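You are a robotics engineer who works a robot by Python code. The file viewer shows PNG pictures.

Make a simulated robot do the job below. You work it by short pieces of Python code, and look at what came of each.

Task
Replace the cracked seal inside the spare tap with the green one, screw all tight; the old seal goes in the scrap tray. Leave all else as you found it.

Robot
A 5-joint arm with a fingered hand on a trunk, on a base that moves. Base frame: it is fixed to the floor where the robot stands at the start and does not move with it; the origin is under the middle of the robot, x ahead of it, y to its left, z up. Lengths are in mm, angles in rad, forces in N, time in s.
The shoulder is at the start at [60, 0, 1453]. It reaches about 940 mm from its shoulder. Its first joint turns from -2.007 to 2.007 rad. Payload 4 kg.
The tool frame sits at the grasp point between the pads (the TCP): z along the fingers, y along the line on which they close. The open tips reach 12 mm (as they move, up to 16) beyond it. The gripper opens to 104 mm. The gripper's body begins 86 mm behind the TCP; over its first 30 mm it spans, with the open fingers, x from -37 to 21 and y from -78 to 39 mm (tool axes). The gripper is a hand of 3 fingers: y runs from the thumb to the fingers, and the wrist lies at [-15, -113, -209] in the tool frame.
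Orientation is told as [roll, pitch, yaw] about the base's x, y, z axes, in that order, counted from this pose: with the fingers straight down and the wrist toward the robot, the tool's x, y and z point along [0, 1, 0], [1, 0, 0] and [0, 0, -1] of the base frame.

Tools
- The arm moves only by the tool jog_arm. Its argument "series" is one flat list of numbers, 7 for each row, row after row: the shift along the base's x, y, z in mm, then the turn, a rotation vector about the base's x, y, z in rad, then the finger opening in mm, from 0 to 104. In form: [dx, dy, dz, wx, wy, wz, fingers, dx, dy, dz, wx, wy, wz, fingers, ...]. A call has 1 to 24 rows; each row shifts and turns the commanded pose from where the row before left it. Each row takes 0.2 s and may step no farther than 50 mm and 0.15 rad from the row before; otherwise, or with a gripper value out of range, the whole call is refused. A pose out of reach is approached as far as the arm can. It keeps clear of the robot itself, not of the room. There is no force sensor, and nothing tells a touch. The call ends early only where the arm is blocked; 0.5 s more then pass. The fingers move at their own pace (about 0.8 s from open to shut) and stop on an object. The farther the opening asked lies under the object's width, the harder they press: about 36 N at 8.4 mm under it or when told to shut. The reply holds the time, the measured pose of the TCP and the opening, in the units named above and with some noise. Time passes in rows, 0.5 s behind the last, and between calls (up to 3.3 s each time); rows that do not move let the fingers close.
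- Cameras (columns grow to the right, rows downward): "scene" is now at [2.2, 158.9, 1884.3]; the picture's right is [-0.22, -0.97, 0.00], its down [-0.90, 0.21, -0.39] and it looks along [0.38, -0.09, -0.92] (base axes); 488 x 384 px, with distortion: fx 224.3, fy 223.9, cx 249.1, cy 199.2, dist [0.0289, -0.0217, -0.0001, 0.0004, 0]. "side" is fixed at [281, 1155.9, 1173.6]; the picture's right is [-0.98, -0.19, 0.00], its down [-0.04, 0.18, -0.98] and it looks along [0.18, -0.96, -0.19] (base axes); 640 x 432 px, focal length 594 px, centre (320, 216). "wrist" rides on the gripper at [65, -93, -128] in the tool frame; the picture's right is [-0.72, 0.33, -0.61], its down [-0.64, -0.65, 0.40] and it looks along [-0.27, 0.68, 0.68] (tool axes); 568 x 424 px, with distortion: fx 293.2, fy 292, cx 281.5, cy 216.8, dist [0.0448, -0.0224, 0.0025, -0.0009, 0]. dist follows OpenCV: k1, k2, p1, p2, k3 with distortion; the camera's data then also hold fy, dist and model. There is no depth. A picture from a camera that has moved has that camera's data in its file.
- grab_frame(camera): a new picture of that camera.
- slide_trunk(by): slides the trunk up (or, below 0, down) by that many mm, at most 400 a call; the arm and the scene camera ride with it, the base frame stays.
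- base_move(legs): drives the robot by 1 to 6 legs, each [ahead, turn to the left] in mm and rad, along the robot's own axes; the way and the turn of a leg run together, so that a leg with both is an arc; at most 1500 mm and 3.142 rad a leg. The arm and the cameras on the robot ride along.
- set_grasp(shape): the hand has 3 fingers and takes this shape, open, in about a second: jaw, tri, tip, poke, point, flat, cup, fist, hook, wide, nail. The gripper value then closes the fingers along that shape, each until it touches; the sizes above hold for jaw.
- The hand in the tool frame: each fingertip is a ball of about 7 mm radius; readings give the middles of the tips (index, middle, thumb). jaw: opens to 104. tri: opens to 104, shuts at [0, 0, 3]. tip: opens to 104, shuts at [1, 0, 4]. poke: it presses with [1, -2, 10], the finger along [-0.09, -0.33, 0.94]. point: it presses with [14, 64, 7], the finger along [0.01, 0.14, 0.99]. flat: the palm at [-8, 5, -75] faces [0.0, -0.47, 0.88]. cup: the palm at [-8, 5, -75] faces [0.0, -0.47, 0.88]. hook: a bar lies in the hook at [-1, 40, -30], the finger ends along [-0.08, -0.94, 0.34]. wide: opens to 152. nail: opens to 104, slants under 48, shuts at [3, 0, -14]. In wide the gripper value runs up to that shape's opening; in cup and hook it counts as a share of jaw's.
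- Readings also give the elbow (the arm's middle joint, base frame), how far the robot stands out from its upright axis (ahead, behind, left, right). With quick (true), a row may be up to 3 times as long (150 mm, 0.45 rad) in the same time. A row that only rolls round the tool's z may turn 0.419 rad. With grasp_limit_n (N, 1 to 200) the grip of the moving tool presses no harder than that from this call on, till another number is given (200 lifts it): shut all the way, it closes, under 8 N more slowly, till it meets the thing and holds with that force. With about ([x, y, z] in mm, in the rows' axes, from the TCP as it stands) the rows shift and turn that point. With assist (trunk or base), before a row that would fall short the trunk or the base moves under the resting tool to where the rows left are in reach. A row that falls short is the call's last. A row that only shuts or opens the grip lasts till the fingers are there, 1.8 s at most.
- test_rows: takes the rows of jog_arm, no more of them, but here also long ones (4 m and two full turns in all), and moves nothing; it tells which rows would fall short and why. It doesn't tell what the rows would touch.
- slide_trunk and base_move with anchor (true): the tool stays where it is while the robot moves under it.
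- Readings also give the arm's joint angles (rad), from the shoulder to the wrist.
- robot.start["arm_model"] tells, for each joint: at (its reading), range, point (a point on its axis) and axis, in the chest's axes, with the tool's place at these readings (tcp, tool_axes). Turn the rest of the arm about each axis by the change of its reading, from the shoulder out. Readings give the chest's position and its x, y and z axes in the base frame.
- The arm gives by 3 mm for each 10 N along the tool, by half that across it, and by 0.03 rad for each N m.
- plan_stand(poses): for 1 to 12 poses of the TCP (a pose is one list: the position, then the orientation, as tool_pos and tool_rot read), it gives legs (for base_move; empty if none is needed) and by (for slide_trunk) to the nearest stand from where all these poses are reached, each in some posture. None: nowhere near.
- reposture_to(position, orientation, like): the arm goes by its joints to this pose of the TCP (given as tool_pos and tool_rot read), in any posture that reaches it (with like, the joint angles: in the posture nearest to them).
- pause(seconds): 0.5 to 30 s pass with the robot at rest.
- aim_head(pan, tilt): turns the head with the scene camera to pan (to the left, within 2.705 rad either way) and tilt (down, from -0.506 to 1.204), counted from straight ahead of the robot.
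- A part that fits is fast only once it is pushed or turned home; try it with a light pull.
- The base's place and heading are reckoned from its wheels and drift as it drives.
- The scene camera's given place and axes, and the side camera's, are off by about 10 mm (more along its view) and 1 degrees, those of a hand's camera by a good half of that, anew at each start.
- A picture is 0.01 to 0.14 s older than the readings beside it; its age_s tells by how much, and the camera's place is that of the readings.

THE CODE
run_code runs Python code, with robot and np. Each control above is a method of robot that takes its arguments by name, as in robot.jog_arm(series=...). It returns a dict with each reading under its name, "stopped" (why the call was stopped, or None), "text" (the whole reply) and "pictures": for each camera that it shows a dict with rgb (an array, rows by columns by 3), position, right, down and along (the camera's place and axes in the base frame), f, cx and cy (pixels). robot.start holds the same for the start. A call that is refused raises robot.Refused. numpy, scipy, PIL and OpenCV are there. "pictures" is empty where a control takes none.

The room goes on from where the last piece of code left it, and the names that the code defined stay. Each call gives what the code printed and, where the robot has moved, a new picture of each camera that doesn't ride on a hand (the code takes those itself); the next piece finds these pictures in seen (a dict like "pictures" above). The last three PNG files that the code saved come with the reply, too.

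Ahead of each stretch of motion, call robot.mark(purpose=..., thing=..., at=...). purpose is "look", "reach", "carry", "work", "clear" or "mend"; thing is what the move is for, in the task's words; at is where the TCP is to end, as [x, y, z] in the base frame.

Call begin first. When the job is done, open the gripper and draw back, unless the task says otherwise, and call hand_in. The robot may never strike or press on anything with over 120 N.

Request:
begin()

```text
The code runs in /workdir/runs/start0.
clock: 0.0
tool_pos: [276.3, 169.0, 1019.3]
tool_rot: [0.003, -0.002, 0.602]
width: 103.6
shape: jaw
fingertips: [[6.4, 58.8, 3.5], [-10.9, 59.3, 3.8], [0.7, -59.4, 2.0]]
joint angles: [-0.607, 1.196, 0.0, 2.543, 0.0, -1.243, 0.005]
elbow: [329.8, 187.7, 1544.4]
trunk travel left (down, up): [-966.0, 24.0]
robot x, y, heading: [-0.9, 1.6, 0.0]
stands out: [414.0, 286.0, 326.0, 326.0]
chest position: [0.4, -0.3, 1453.1]
chest axes: [[1.0, 0.0, 0.0], [0.0, 1.0, -0.0002], [0.0, 0.0002, 1.0]]
head pan, tilt: [-0.225, 1.173]
at 0 s; pictures: scene, side
```

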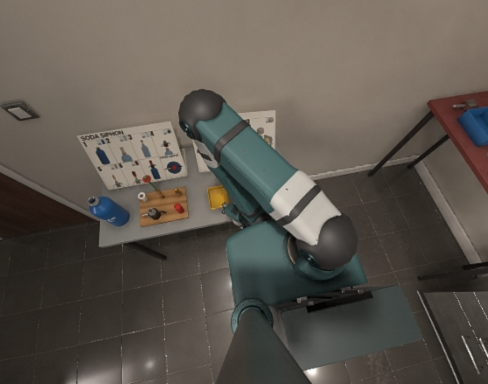

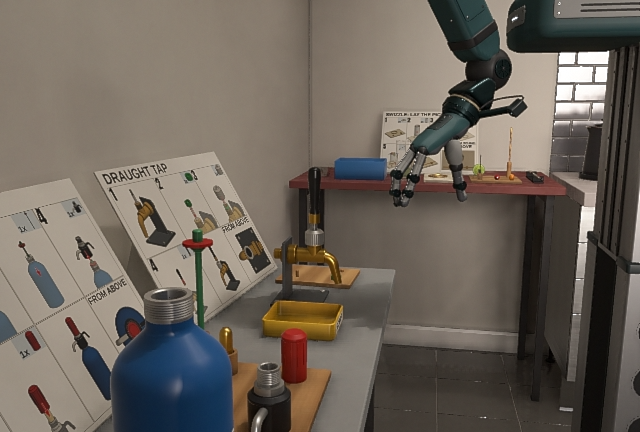

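```python
import numpy as np, cv2
from PIL import Image
print(robot.start.keys())
print(robot.start['arm_model'])
def save(p,name,scale=1,crop=None):
    im=p['rgb'] if isinstance(p,dict) else p
    if crop is not None:
        x0,y0,x1,y1=crop; im=im[y0:y1,x0:x1]
    im=Image.fromarray(im)
    if scale!=1: im=im.resize((int(im.width*scale),int(im.height*scale)),Image.LANCZOS)
    im.save(name)
r=robot.grab_frame(camera='wrist'); print(r['text']); 
W=r['pictures']['wrist']; print({k:v for k,v in W.items() if k!='rgb'})
save(W,'w.png',2)
S=robot.grab_frame(camera='side')['pictures']['side']
save(S,'s.png',4,(80,130,400,360))
C=robot.grab_frame(camera='scene')['pictures']['scene']
save(C,'c.png',5,(70,90,300,270))
print({k:v for k,v in S.items() if k!='rgb'});print({k:v for k,v in C.items() if k!='rgb'})
```

```text
dict_keys(['stopped', 'text', 'clock', 'tool_pos', 'tool_rot', 'width', 'shape', 'fingertips', 'joint angles', 'elbow', 'trunk travel left (down, up)', 'robot x, y, heading', 'stands out', 'chest position', 'chest axes', 'head pan, tilt', 'pictures', 'arm_model'])
{'at': [-0.6072, 1.19468, 0.0, 2.54329, 0.0, -1.24215, 0.00611], 'range': [[-1.95477, 1.95477], [-0.31416, 2.70526], [0.0, 0.0], [0.03491, 2.56563], [0.0, 0.0], [-2.00713, 2.00713], [-3.00197, 3.00197]], 'point': [[60.0, -0.2, -99.9], [60.0, -0.2, 0.1], [137.7, 53.8, 37.5], [330.5, 187.7, 90.0], [303.5, 169.0, -24.9], [192.3, 91.7, -224.4], [226.8, 115.8, -280.3]], 'axis': [[0.0, 0.0002, -1.0], [-0.5706, 0.8212, 0.0001], [0.0, 0.0, 0.0], [-0.5706, 0.8212, 0.0001], [0.0, 0.0, 0.0], [-0.5706, 0.8212, 0.0001], [0.4942, 0.3435, -0.7986]], 'slides': [False, False, False, False, False, False, False], 'tcp': [276.8, 169.1, -433.6], 'tool_axes': [[-0.5666, 0.824, 0.0038], [0.824, 0.5666, 0.0], [-0.0021, 0.0031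, -1.0]]}
taken
{'position': array([ 164.8,  171.2, 1147.3]), 'right': array([ 0.678 , -0.4087,  0.6109]), 'down': array([-0.1737, -0.8967, -0.407 ]), 'along': array([ 0.7141,  0.1699, -0.679 ]), 'f': 293.2, 'cx': 281.5, 'cy': 216.8, 'fy': 292.0, 'dist': array([ 0.0448, -0.0224,  0.0025, -0.0009,  0.    ]), 'model': 'radial', 'age_s': 0.075}
{'position': array([ 281. , 1155.9, 1173.6]), 'right': array([-0.9821, -0.1883,  0.    ]), 'down': array([-0.0354,  0.1847, -0.9822]), 'along': array([ 0.1849, -0.9646, -0.1881]), 'f': 593.5, 'cx': 320.0, 'cy': 216.0, 'age_s': 0.082}
{'position': array([   2.2,  158.9, 1884.3]), 'right': array([-2.241e-01, -9.746e-01,  2.000e-04]), 'down': array([-0.8985,  0.2065, -0.3873]), 'along': array([ 0.3774, -0.0869, -0.922 ]), 'f': 224.3, 'cx': 249.1, 'cy': 199.2, 'fy': 223.9, 'dist': array([ 0.0289, -0.0217, -0.0001,  0.0004,  0.    ]), 'model': 'radial', 'age_s': 0.077}
at 0 s; pictures: w.png, s.png, c.png
```

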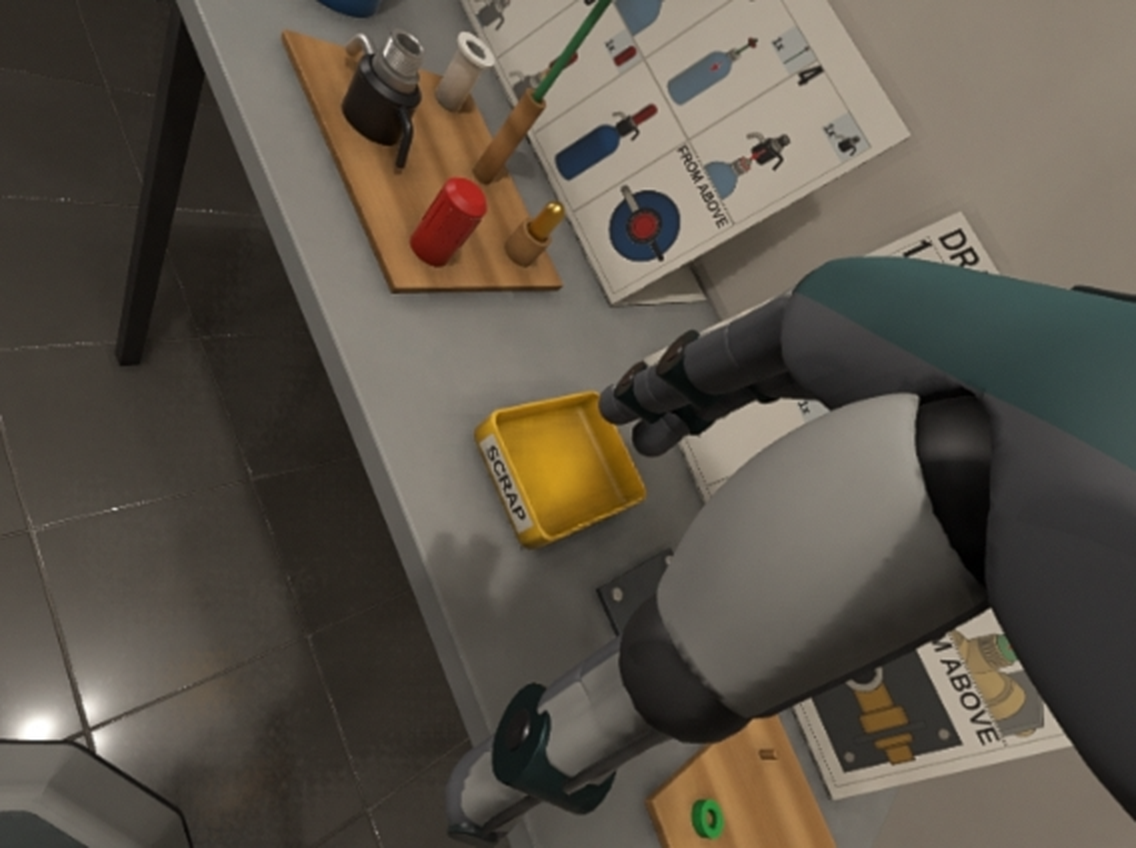

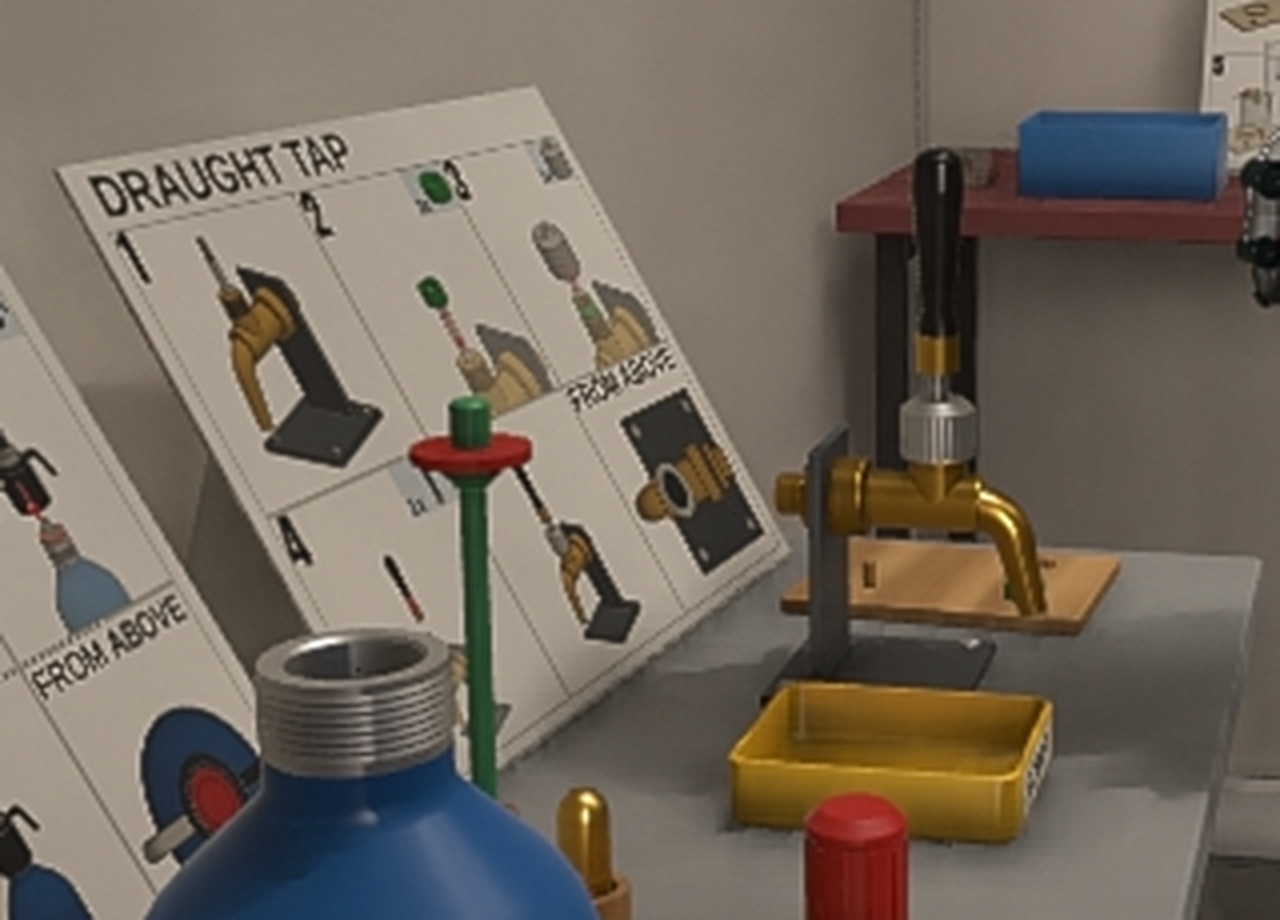

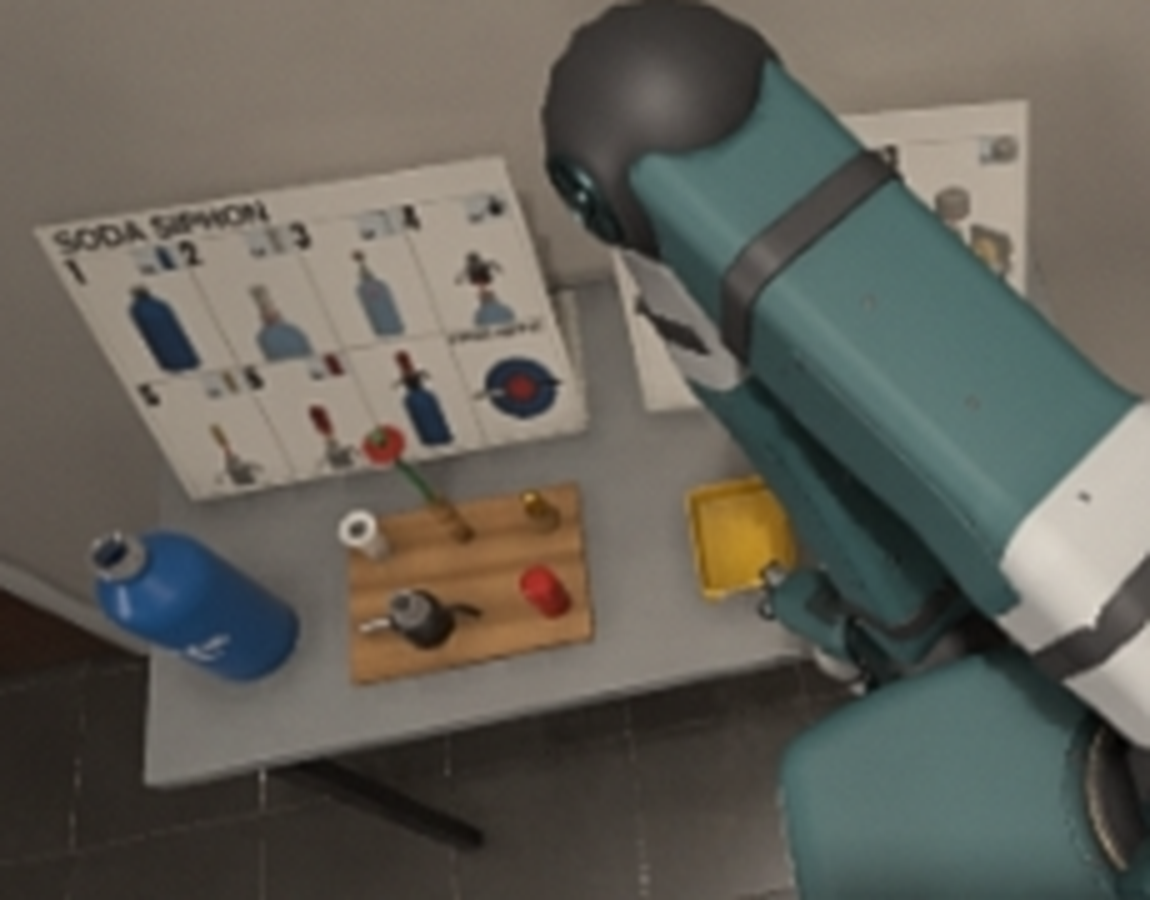

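```python
def grab(cam,n=4):
    ps=[robot.grab_frame(camera=cam)['pictures'][cam] for _ in range(n)]
    p=dict(ps[-1]); p['rgb']=np.mean([q['rgb'].astype(float) for q in ps],0).round().astype(np.uint8)
    for k in ('position','right','down','along'): p[k]=np.mean([q[k] for q in ps],0)
    return p
def Kof(p): return np.array([[p['f'],0,p['cx']],[0,p.get('fy',p['f']),p['cy']],[0,0,1.]])
def Rof(p):
    R=np.array([p['right'],p['down'],p['along']]); u,s,vt=np.linalg.svd(R); return u@vt
def ray(p,uv):
    d=p.get('dist'); d=np.zeros(5) if d is None else np.array(d,float)
    n=cv2.undistortPoints(np.array([[uv]],float),Kof(p),d)[0,0]
    v=Rof(p).T@np.array([n[0],n[1],1]); return np.array(p['position'],float),v/np.linalg.norm(v)
def proj(p,X):
    X=np.atleast_2d(np.array(X,float)); d=p.get('dist'); d=np.zeros(5) if d is None else np.array(d,float)
    Xc=(X-p['position'])@Rof(p).T
    return cv2.projectPoints(Xc,np.zeros(3),np.zeros(3),Kof(p),d)[0][:,0,:]
def tri(*obs):
    A=np.zeros((3,3));b=np.zeros(3)
    rs=[ray(p,uv) for p,uv in obs]
    for o,v in rs:
        M=np.eye(3)-np.outer(v,v);A+=M;b+=M@o
    X=np.linalg.solve(A,b)
    return X.round(1),[round(float(np.linalg.norm(np.cross(X-o,v))),1) for o,v in rs]
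def onz(p,uv,z):
    o,v=ray(p,uv); return (o+v*(z-o[2])/v[2]).round(1)
from PIL import ImageDraw
def zoom(p,name,crop,s,step=10,pts=None,gain=1.0):
    x0,y0,x1,y1=crop
    a=np.clip(p['rgb'][y0:y1,x0:x1].astype(float)*gain,0,255).astype(np.uint8)
    im=Image.fromarray(a).resize(((x1-x0)*s,(y1-y0)*s),Image.BICUBIC); d=ImageDraw.Draw(im)
    for x in range((x0//step+1)*step,x1,step):
        X=(x-x0+.5)*s; d.line([X,0,X,8],fill=(255,255,0)); d.text((X+2,8),str(x),fill=(255,255,0))
    for y in range((y0//step+1)*step,y1,step):
        Y=(y-y0+.5)*s; d.line([0,Y,8,Y],fill=(255,255,0)); d.text((10,Y-5),str(y),fill=(255,255,0))
    if pts is not None:
        for u,v in pts:
            X=(u-x0+.5)*s;Y=(v-y0+.5)*s; d.ellipse([X-1.5,Y-1.5,X+1.5,Y+1.5],fill=(255,0,255))
    im.save(name)
S0=grab('side',8);W0=grab('wrist',8);C0=grab('scene',4)
zoom(S0,'s.png',(255,155,375,345),6,gain=1.3)
zoom(W0,'w.png',(220,180,430,424),5,gain=1.3)
zoom(S0,'s2.png',(90,145,285,330),6,gain=1.3)
```

```text
at 0 s; pictures: s.png, w.png, s2.png
```

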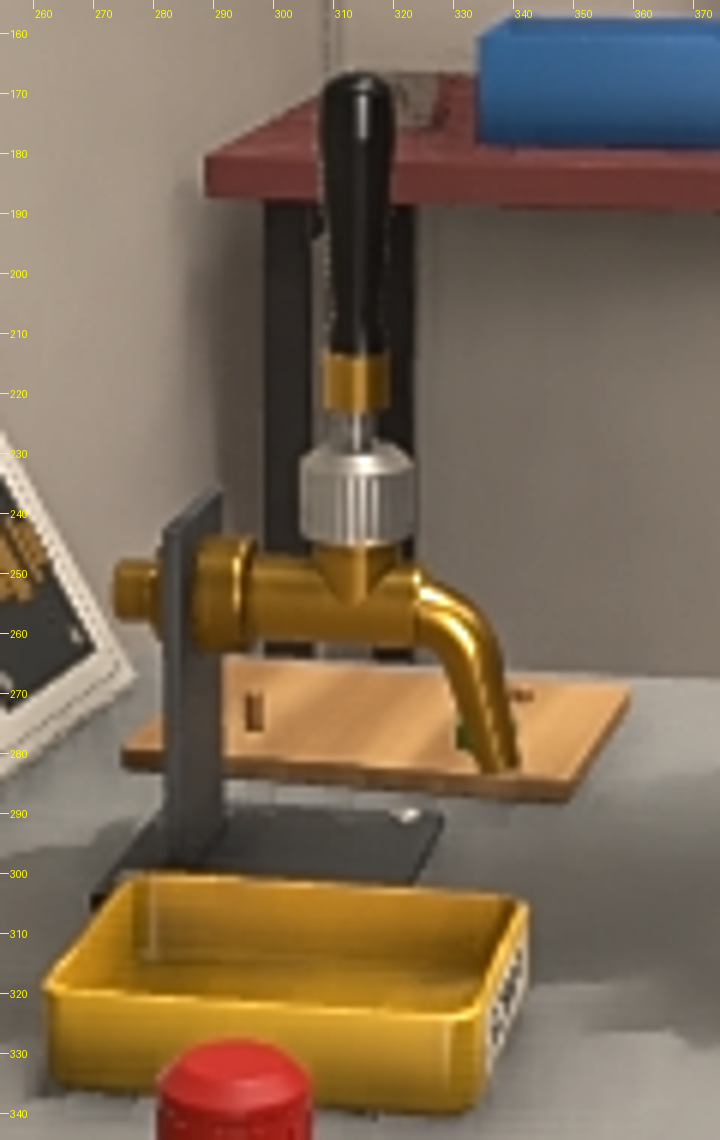

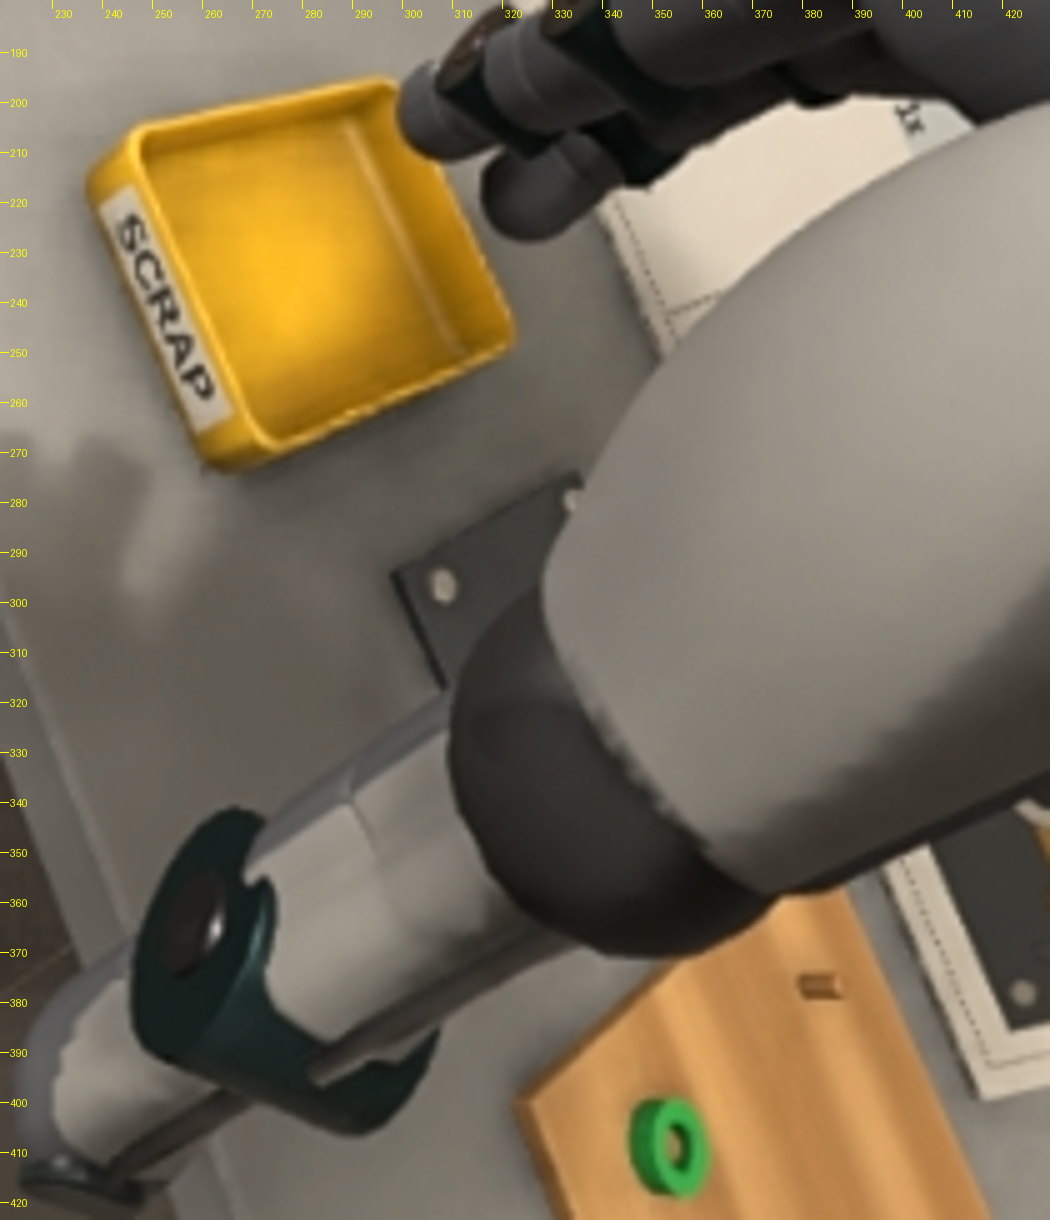

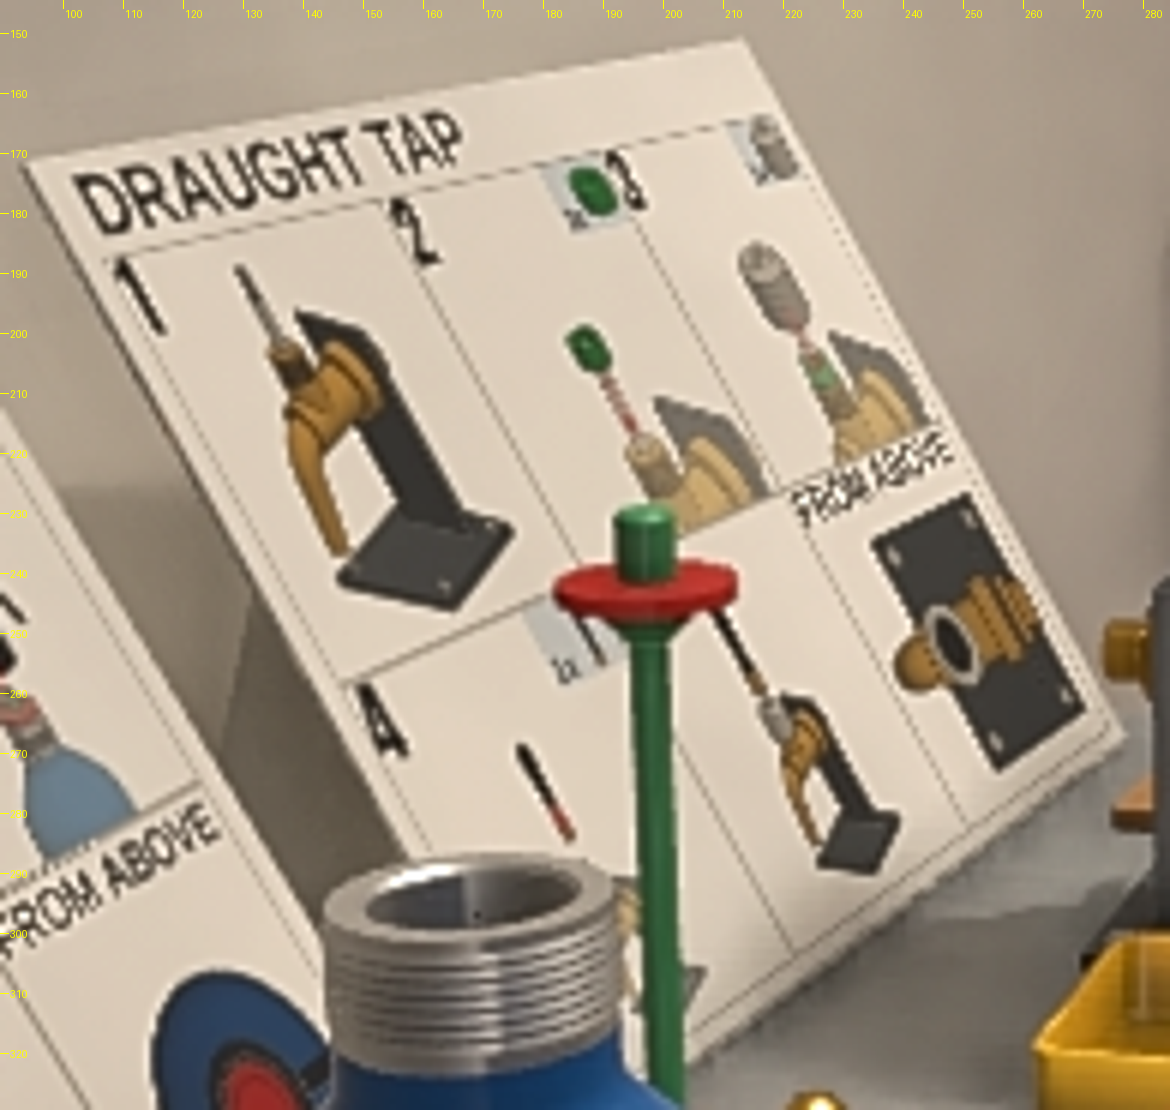

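```python
for n,a,b in [('FL',(334.5,323),(246,206)),('BL',(261.5,318.5),(297,195)),('BR',(275,300),(323,248)),('FR',(342.5,304),(273,270)),('pegtop',(296.7,270),(386.5,377)),('pegbase',(297,276.5),(380.5,377)),('seal',(335.5,276),(355,409)),('boardFL',(349,285),(324,400))]:
    print(n,tri((S0,a),(W0,b)))
print('screw',onz(W0,(308,296.5),760),onz(W0,(335,279),760), onz(S0,(322,290.3),760))
from scipy.spatial.transform import Rotation as Rot
AM=robot.start['arm_model']
def fk(q,chest=None):
    T=np.eye(4)
    for i in range(7):
        a=np.array(AM['axis'][i]); 
        if np.linalg.norm(a)<.5: continue
        a=a/np.linalg.norm(a); p=np.array(AM['point'][i]); R=Rot.from_rotvec(a*(q[i]-AM['at'][i])).as_matrix()
        M=np.eye(4);M[:3,:3]=R;M[:3,3]=p-R@p; T=T@M
    T0=np.eye(4); R0=np.array(AM['tool_axes']).T; u,s,vt=np.linalg.svd(R0); T0[:3,:3]=u@vt; T0[:3,3]=AM['tcp']
    T=T@T0
    if chest is not None: T[:3,3]+=chest
    return T
T=fk(AM['at']); print(T)
a=np.array(AM['axis'][6]); print('roll axis in tool',T[:3,:3].T@a, 'pt',T[:3,:3].T@(np.array(AM['point'][6])-T[:3,3]), 'wrist',T[:3,:3].T@(np.array(AM['point'][5])-T[:3,3]))
print(robot.start['text'])
```

```text
FL (array([429.5, 277.9, 834.2]), [4.7, 4.7])
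BL (array([547.2, 280.1, 833.8]), [3.6, 3.6])
BR (array([552. , 179.7, 831.2]), [3.8, 3.8])
FR (array([431.3, 179.3, 831.3]), [4.1, 4.1])
pegtop (array([564.3, -42.2, 824. ]), [4.7, 4.7])
pegbase (array([564.7, -42.4, 810.7]), [6.2, 6.2])
seal (array([479.9, -39. , 816.2]), [5.0, 5.0])
boardFL (array([445.1,  -5.3, 807.2]), [3.0, 3.0])
screw [548.7 113.  760. ] [638.8 115.3 760. ] [516.6 -96.9 760. ]
[[-5.66592694e-01  8.23995265e-01 -2.12651246e-03  2.76800000e+02]
 [ 8.23989375e-01  5.66596684e-01  3.11555981e-03  1.69100000e+02]
 [ 3.77208144e-03  1.30297480e-05 -9.99992886e-01 -4.33600000e+02]
 [ 0.00000000e+00  0.00000000e+00  0.00000000e+00  1.00000000e+00]]
roll axis in tool [1.78567967e-05 6.01834016e-01 7.98613591e-01] pt [ -15.01073892  -71.39736908 -153.35864308] wrist [ -15.11057557 -113.47945746 -209.25996569]
clock: 0.0
tool_pos: [276.3, 169.0, 1019.3]
tool_rot: [0.003, -0.002, 0.602]
width: 103.6
shape: jaw
fingertips: [[6.4, 58.8, 3.5], [-10.9, 59.3, 3.8], [0.7, -59.4, 2.0]]
joint angles: [-0.607, 1.196, 0.0, 2.543, 0.0, -1.243, 0.005]
elbow: [329.8, 187.7, 1544.4]
trunk travel left (down, up): [-966.0, 24.0]
robot x, y, heading: [-0.9, 1.6, 0.0]
stands out: [414.0, 286.0, 326.0, 326.0]
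chest position: [0.4, -0.3, 1453.1]
chest axes: [[1.0, 0.0, 0.0], [0.0, 1.0, -0.0002], [0.0, 0.0002, 1.0]]
head pan, tilt: [-0.225, 1.173]
at 0 s; pictures: none, as the robot has not moved
```

```python
from scipy.optimize import least_squares, brentq
R0=np.array([[0,1,0],[1,0,0],[0,0,-1.]]).T
def Rx(a): return Rot.from_rotvec([a,0,0]).as_matrix()
def Ry(a): return Rot.from_rotvec([0,a,0]).as_matrix()
def Rz(a): return Rot.from_rotvec([0,0,a]).as_matrix()
def rpy2R(r): return Rz(r[2])@Ry(r[1])@Rx(r[0])@R0
def R2rpy(R): return Rot.from_matrix(R@R0.T).as_euler('xyz')
AL=np.arctan2(0.60183,0.79861); Rv=Ry(AL)@R0
WR=np.array([-15.05,-113.48,-209.26]); SH=np.array([60.,0.])
def pose(G,th,ph,g=(0,0,0)):
    """tool pose with tool point g at G, roll axis pitched th from plumb, roll ph (ccw)"""
    G=np.array(G,float); g=np.array(g,float)
    Rl=Ry(-th)@Rz(ph)@Rv; l=(Rl@(WR-g))[1]
    d=G[:2]-SH; pan=np.arctan2(d[1],d[0])+np.arcsin(l/np.linalg.norm(d))
    R=Rz(pan)@Rl
    return G-R@g,R
def meas(r): return np.array(r['tool_pos'],float),rpy2R(r['tool_rot'])
P,R=pose([276.5,169,1019.3],AL,0); print(P,R2rpy(R))
CMD={'P':P,'R':R,'w':104.,'G':P.copy(),'th':AL,'ph':0.,'g':np.zeros(3)}
def rows_from(poses):
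    P,R=CMD['P'],CMD['R']; rows=[]
    for p,r,w in poses:
        rows.append(list(p-P)+list(Rot.from_matrix(r@R.T).as_rotvec())+[float(w)]); P,R=p,r
    return np.array(rows)
def sample(fn,dmax=40,amax=0.135,nmin=1,ease=False):
    """fn(s)->(P,R,w), s in 0..1; even steps within the row limits"""
    ss=np.linspace(0,1,201); ps=[fn(s) for s in ss]
    c=[0]
    for a,b in zip(ps[:-1],ps[1:]):
        c.append(c[-1]+max(np.linalg.norm(b[0]-a[0])/dmax,Rot.from_matrix(b[1]@a[1].T).magnitude()/amax,1e-9))
    c=np.array(c); n=max(nmin,int(np.ceil(c[-1]-1e-6)))
    return [fn(float(np.interp(c[-1]*k/n,c,ss))) for k in range(1,n+1)]
from scipy.interpolate import PchipInterpolator
def plan(wps,g=None,dmax=40,amax=0.135,nmin=1):
    """wps: list of (G,th,ph,w) after the present commanded state"""
    g=CMD['g'] if g is None else np.array(g,float)
    G0=CMD['P']+CMD['R']@g
    A=np.array([list(G0)+[CMD['th'],CMD['ph'],CMD['w']]]+[list(G)+[th,ph,w] for G,th,ph,w in wps],float)
    d=np.maximum(np.linalg.norm(np.diff(A[:,:3],axis=0),axis=1)/dmax,np.linalg.norm(np.diff(A[:,3:5],axis=0),axis=1)/amax)+1e-6
    t=np.r_[0,np.cumsum(d)];t/=t[-1]
    f=PchipInterpolator(t,A)
    def fn(s):
        v=f(s); P,R=pose(v[:3],v[3],v[4],g); return P,R,v[5]
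    return sample(fn,dmax,amax,nmin),dict(th=A[-1,3],ph=A[-1,4],g=g)
LOG=[]
def run(pl,**kw):
    poses,st=pl; r=None
    nch=int(np.ceil(len(poses)/24)); k=int(np.ceil(len(poses)/nch))
    for i in range(0,len(poses),k):
        ch=poses[i:i+k]; rows=rows_from(ch)
        r=robot.jog_arm(series=[float(x) for x in rows.ravel()],**kw)
        CMD['P'],CMD['R'],CMD['w']=ch[-1]
        LOG.append((dict(CMD),{k2:v for k2,v in r.items() if k2!='pictures'}))
        if r['stopped']: print('STOPPED',r['stopped'],r['text']); break
    CMD.update(st); report(r); return r
def report(r):
    P,R=meas(r)
    print('t',r['clock'],'pos',P,'rot',r['tool_rot'],'w',r['width'],'dP',(P-CMD['P']).round(1),'dR',Rot.from_matrix(R@CMD['R'].T).as_rotvec().round(3))
def test(pl):
    rows=rows_from(pl[0]); print(len(rows),'rows'); print(robot.test_rows(series=[float(x) for x in rows[:24].ravel()])['text'])
print('screws',onz(W0,(308,296.5),806),onz(W0,(335,279),806), onz(S0,(322,290.3),806))
def ony(p,uv,y):
    o,v=ray(p,uv); return (o+v*(y-o[1])/v[1]).round(1)
for n,uv in [('top',(314,166.3)),('ferrule top',(313.8,213.3)),('ferrule bot',(313.8,222.3)),('collar top',(314,229)),('collar bot',(314,244))]: print(n,ony(S0,uv,78))
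pl=plan([([340,135,1085],0.45,-0.45,85),([430,100,1125],0.15,-1.2,70)])
test(pl)
```

```text
[ 276.5  169.  1019.3] [0.         0.         0.60797527]
screws [503.1 119.9 806. ] [582.5 121.9 806. ] [490.4  42.5 806. ]
top [ 499.   78. 1057.]
ferrule top [499.5  78.  968.2]
ferrule bot [499.6  78.  950.9]
collar top [499.2  78.  937.9]
collar bot [499.3  78.  908.7]
13 rows
would fall short: row 2, 3 (row 2: joint 3 at its end (1 is at the shoulder); short by 20.0 mm and 0.122 rad; another posture of the arm reaches the last pose; with assist the robot looks for a place from which the rows are in reach)
fingertips at the last pose, as now bent (base frame): [[463.0, 66.0, 1091.0], [449.0, 57.0, 1088.0], [401.0, 141.0, 1156.0]]
at 0 s; pictures: scene, side
```

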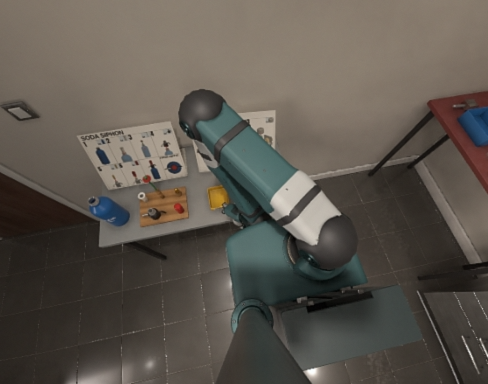

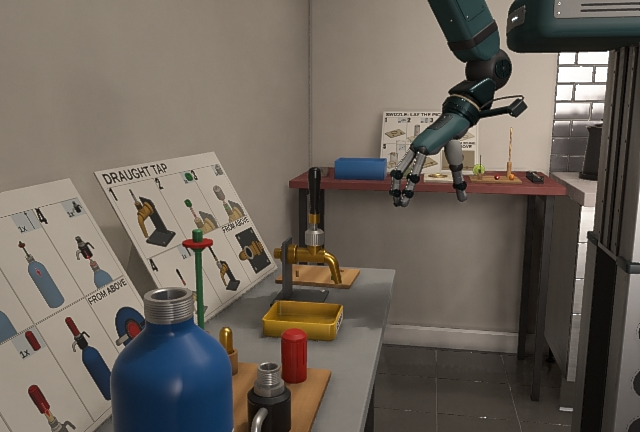

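```python
def wdist(pl,chest=1453.1):
    return [int(np.linalg.norm(p+r@WR-np.array([60,0,chest]))) for p,r,w in pl[0]]
pl=plan([([345,135,1048],0.35,-0.4,88),([425,100,1105],0.08,-1.0,70)])
print(wdist(pl)); test(pl)
```

```text
[279, 283, 290, 298, 307, 317, 327, 338, 349, 360, 370, 381]
12 rows
every row is in reach
fingertips at the last pose, as now bent (base frame): [[463.0, 72.0, 1070.0], [450.0, 60.0, 1068.0], [391.0, 136.0, 1137.0]]
at 0 s; pictures: scene, side
```

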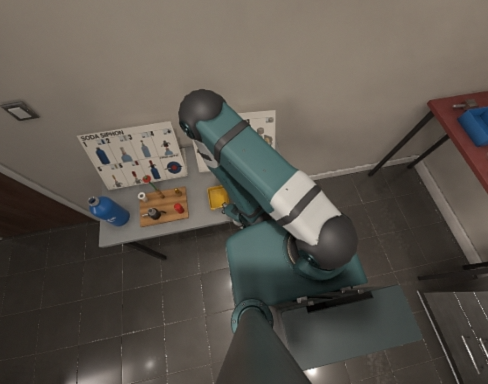

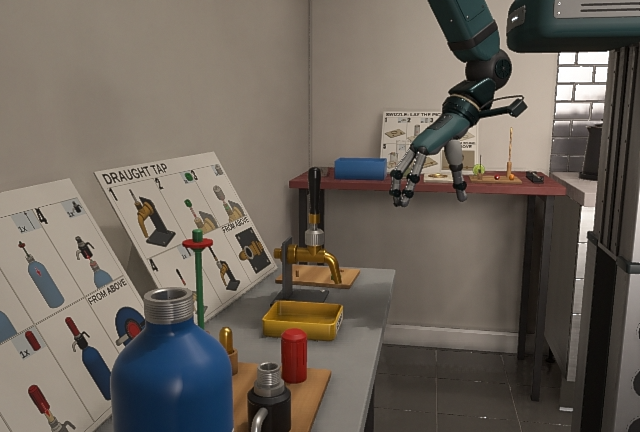

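```python
VIEWS={}
def look(name,n=4):
    rs=[robot.grab_frame(camera='wrist') for _ in range(n)]
    ps=[r['pictures']['wrist'] for r in rs]
    p=dict(ps[-1]); p['rgb']=np.mean([q['rgb'].astype(float) for q in ps],0).round().astype(np.uint8)
    for k in ('position','right','down','along'): p[k]=np.mean([q[k] for q in ps],0)
    s=grab('side',n)
    VIEWS[name]=dict(w=p,s=s,cmd=dict(CMD),r=LOG[-1][1] if LOG else None)
    return p,s
robot.mark(purpose='reach',thing='handle of the spare tap',at=[500,78,1028])
r=run(pl); print(r['text'])
W1,S1=look('1'); save(W1,'w.png',2)
print(robot.grab_frame(camera='wrist').keys())
```

```text
t 2.9 pos [ 425.2  101.7 1106.2] rot [0.081, 0.604, -0.793] w 69.1 dP [0.2 1.7 1.2] dR [ 0.002  0.003 -0.008]
clock: 2.9
tool_pos: [425.2, 101.7, 1106.2]
tool_rot: [0.081, 0.604, -0.793]
width: 69.1
shape: jaw
fingertips: [[5.7, 43.1, 4.1], [-10.8, 42.8, 3.8], [0.1, -43.7, 2.2]]
joint angles: [-0.171, 0.731, 0.0, 2.203, 0.0, 0.129, 1.012]
elbow: [311.8, 41.3, 1681.2]
joints allow a turn about the tool's z of: [0.0, 0.0]
trunk travel left (down, up): [-966.0, 24.0]
robot x, y, heading: [-0.9, 1.6, 0.0]
stands out: [493.0, 286.0, 326.0, 326.0]
chest position: [0.4, -0.4, 1453.1]
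chest axes: [[1.0, 0.0, 0.0], [0.0, 1.0, -0.0001], [0.0, 0.0001, 1.0]]
head pan, tilt: [-0.227, 1.173]
dict_keys(['stopped', 'text', 'taken', 'pictures'])
at 3 s; pictures: scene, side, w.png
```

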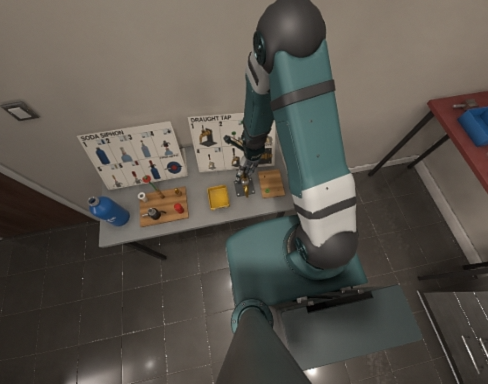

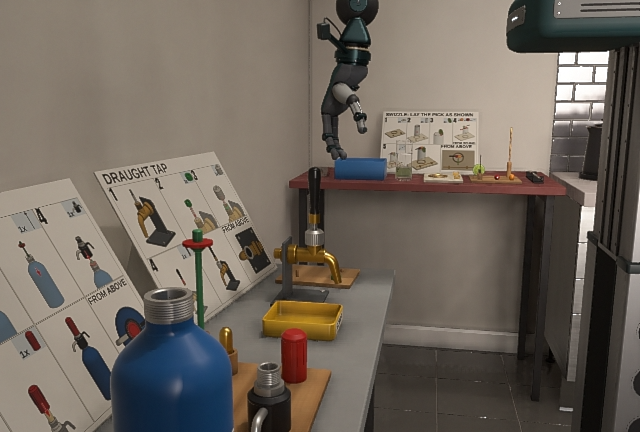

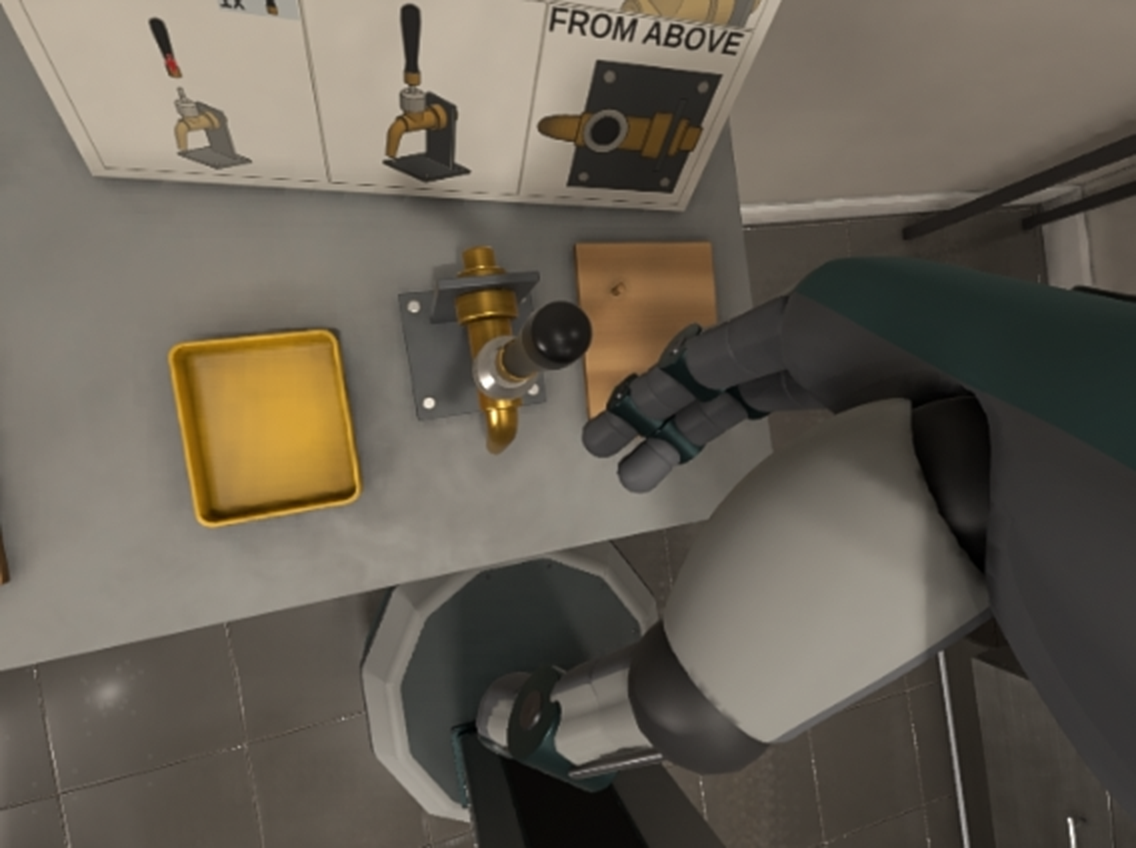

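```python
zoom(W1,'w.png',(190,110,370,255),7,gain=1.3)
zoom(S1,'s.png',(300,0,400,180),6,gain=1.4)
C1=grab('scene',6); zoom(C1,'c.png',(180,105,300,215),9,gain=1.2)
print(W1['position'],W1['along'])
print(tri((W1,(280,166)),(S0,(314,172))))
```

```text
[ 463.7  140.4 1268.2] [-0.032  -0.269  -0.9626]
(array([ 498. ,   73.9, 1045.8]), [1.8, 1.8])
at 3 s; pictures: w.png, s.png, c.png
```

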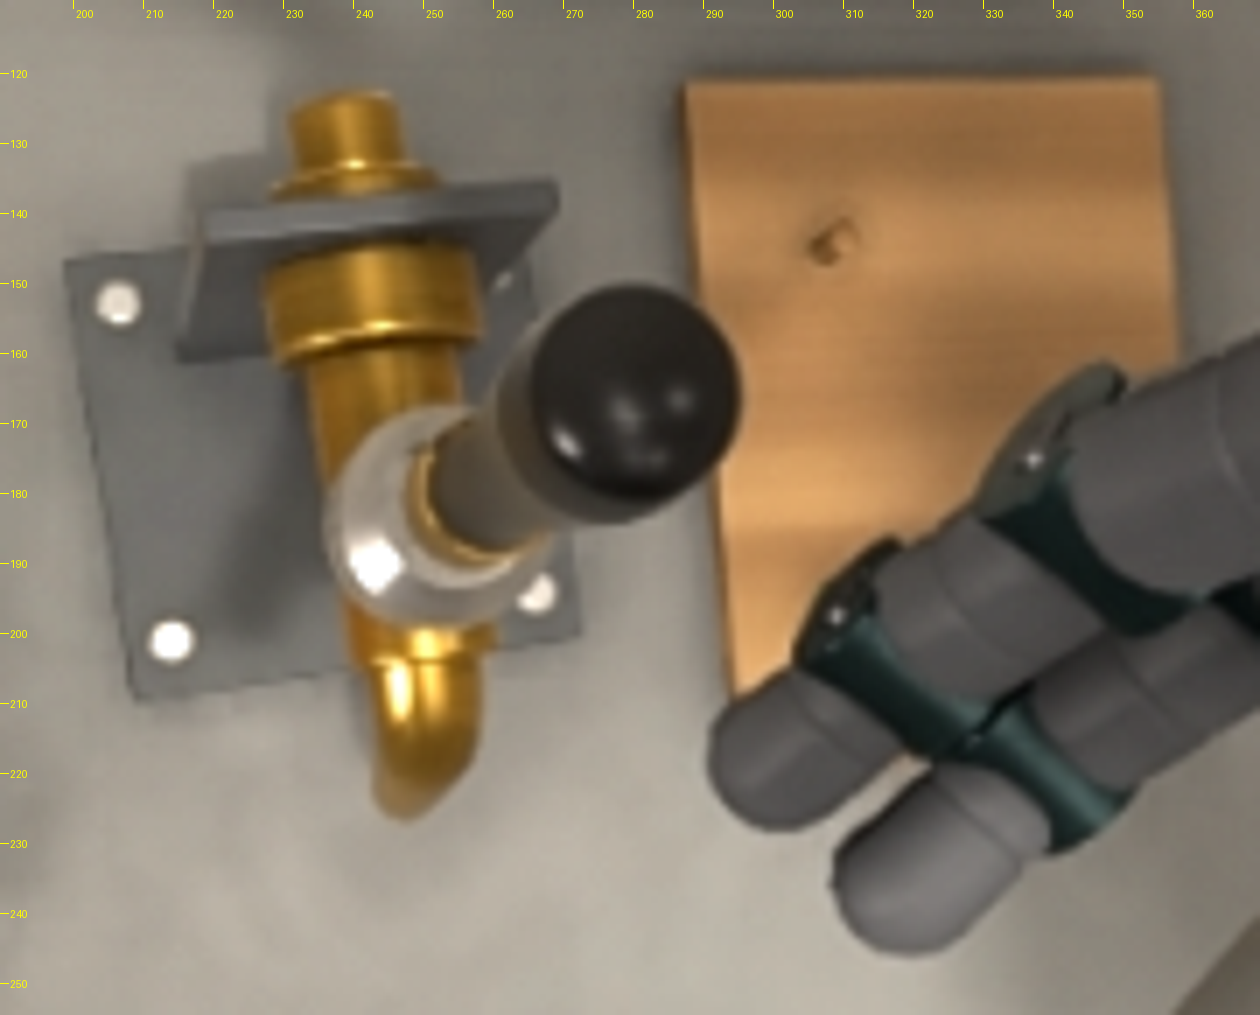

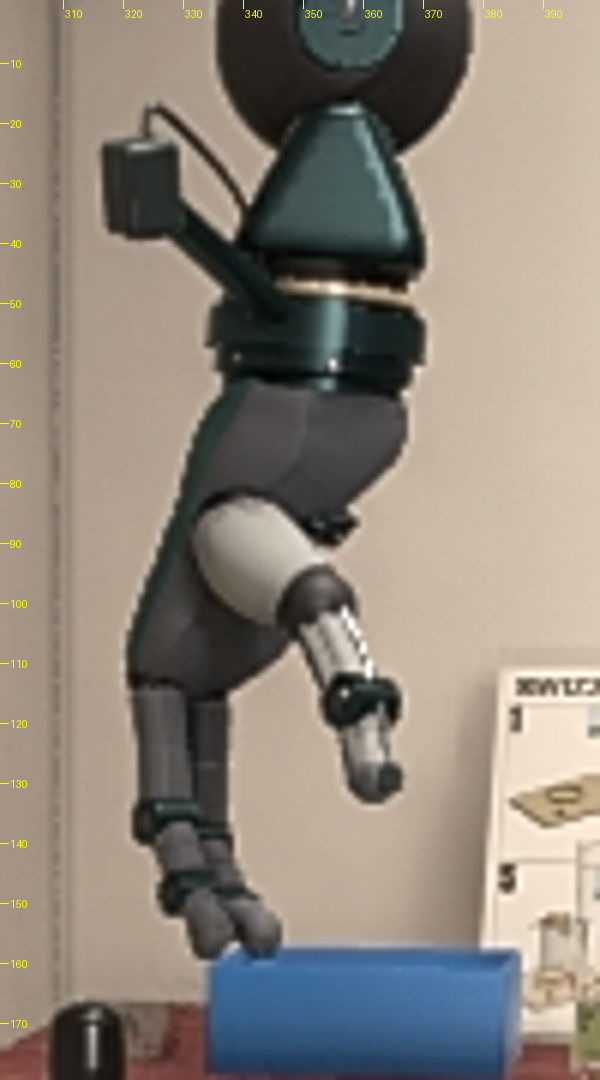

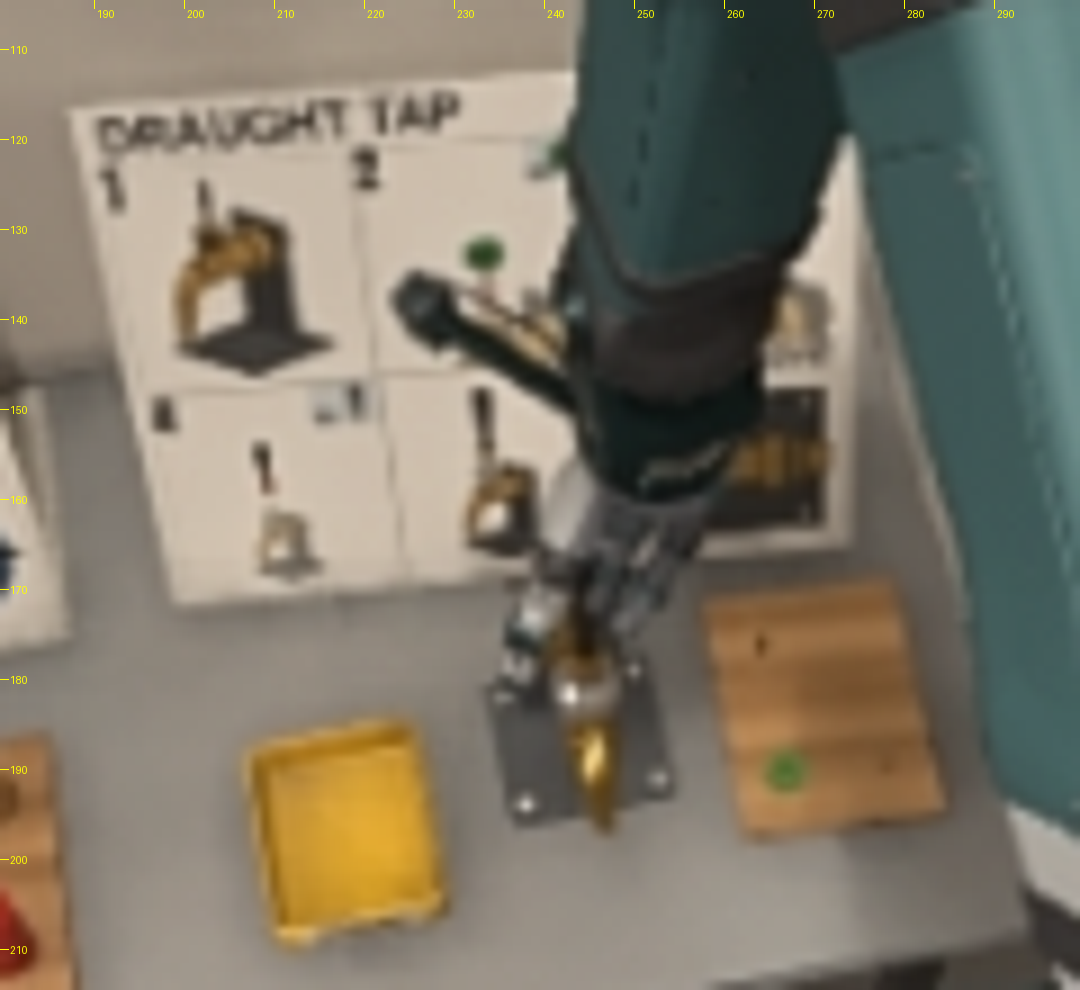

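```python
pl=plan([([498,75,1103],0.0,-2.1,62)])
print(wdist(pl)); 
r=run(pl); print(r['fingertips'],r['joint angles'])
W2,S2=look('2'); save(W2,'w.png',2)
zoom(S2,'s.png',(270,60,370,200),7,gain=1.4)
```

```text
[385, 389, 394, 399, 404, 409, 415, 421, 428]
t 5.2 pos [ 498.3   75.5 1102.5] rot [-0.005, 0.645, -1.998] w 62.3 dP [ 0.3  0.5 -0.5] dR [ 0.001  0.004 -0.013]
[[5.7, 36.9, 4.6], [-11.2, 38.0, 4.5], [-0.1, -38.2, 3.6]] [-0.119, 0.792, 0.0, 2.033, 0.0, 0.318, 2.114]
at 5 s; pictures: scene, side, w.png, s.png
```

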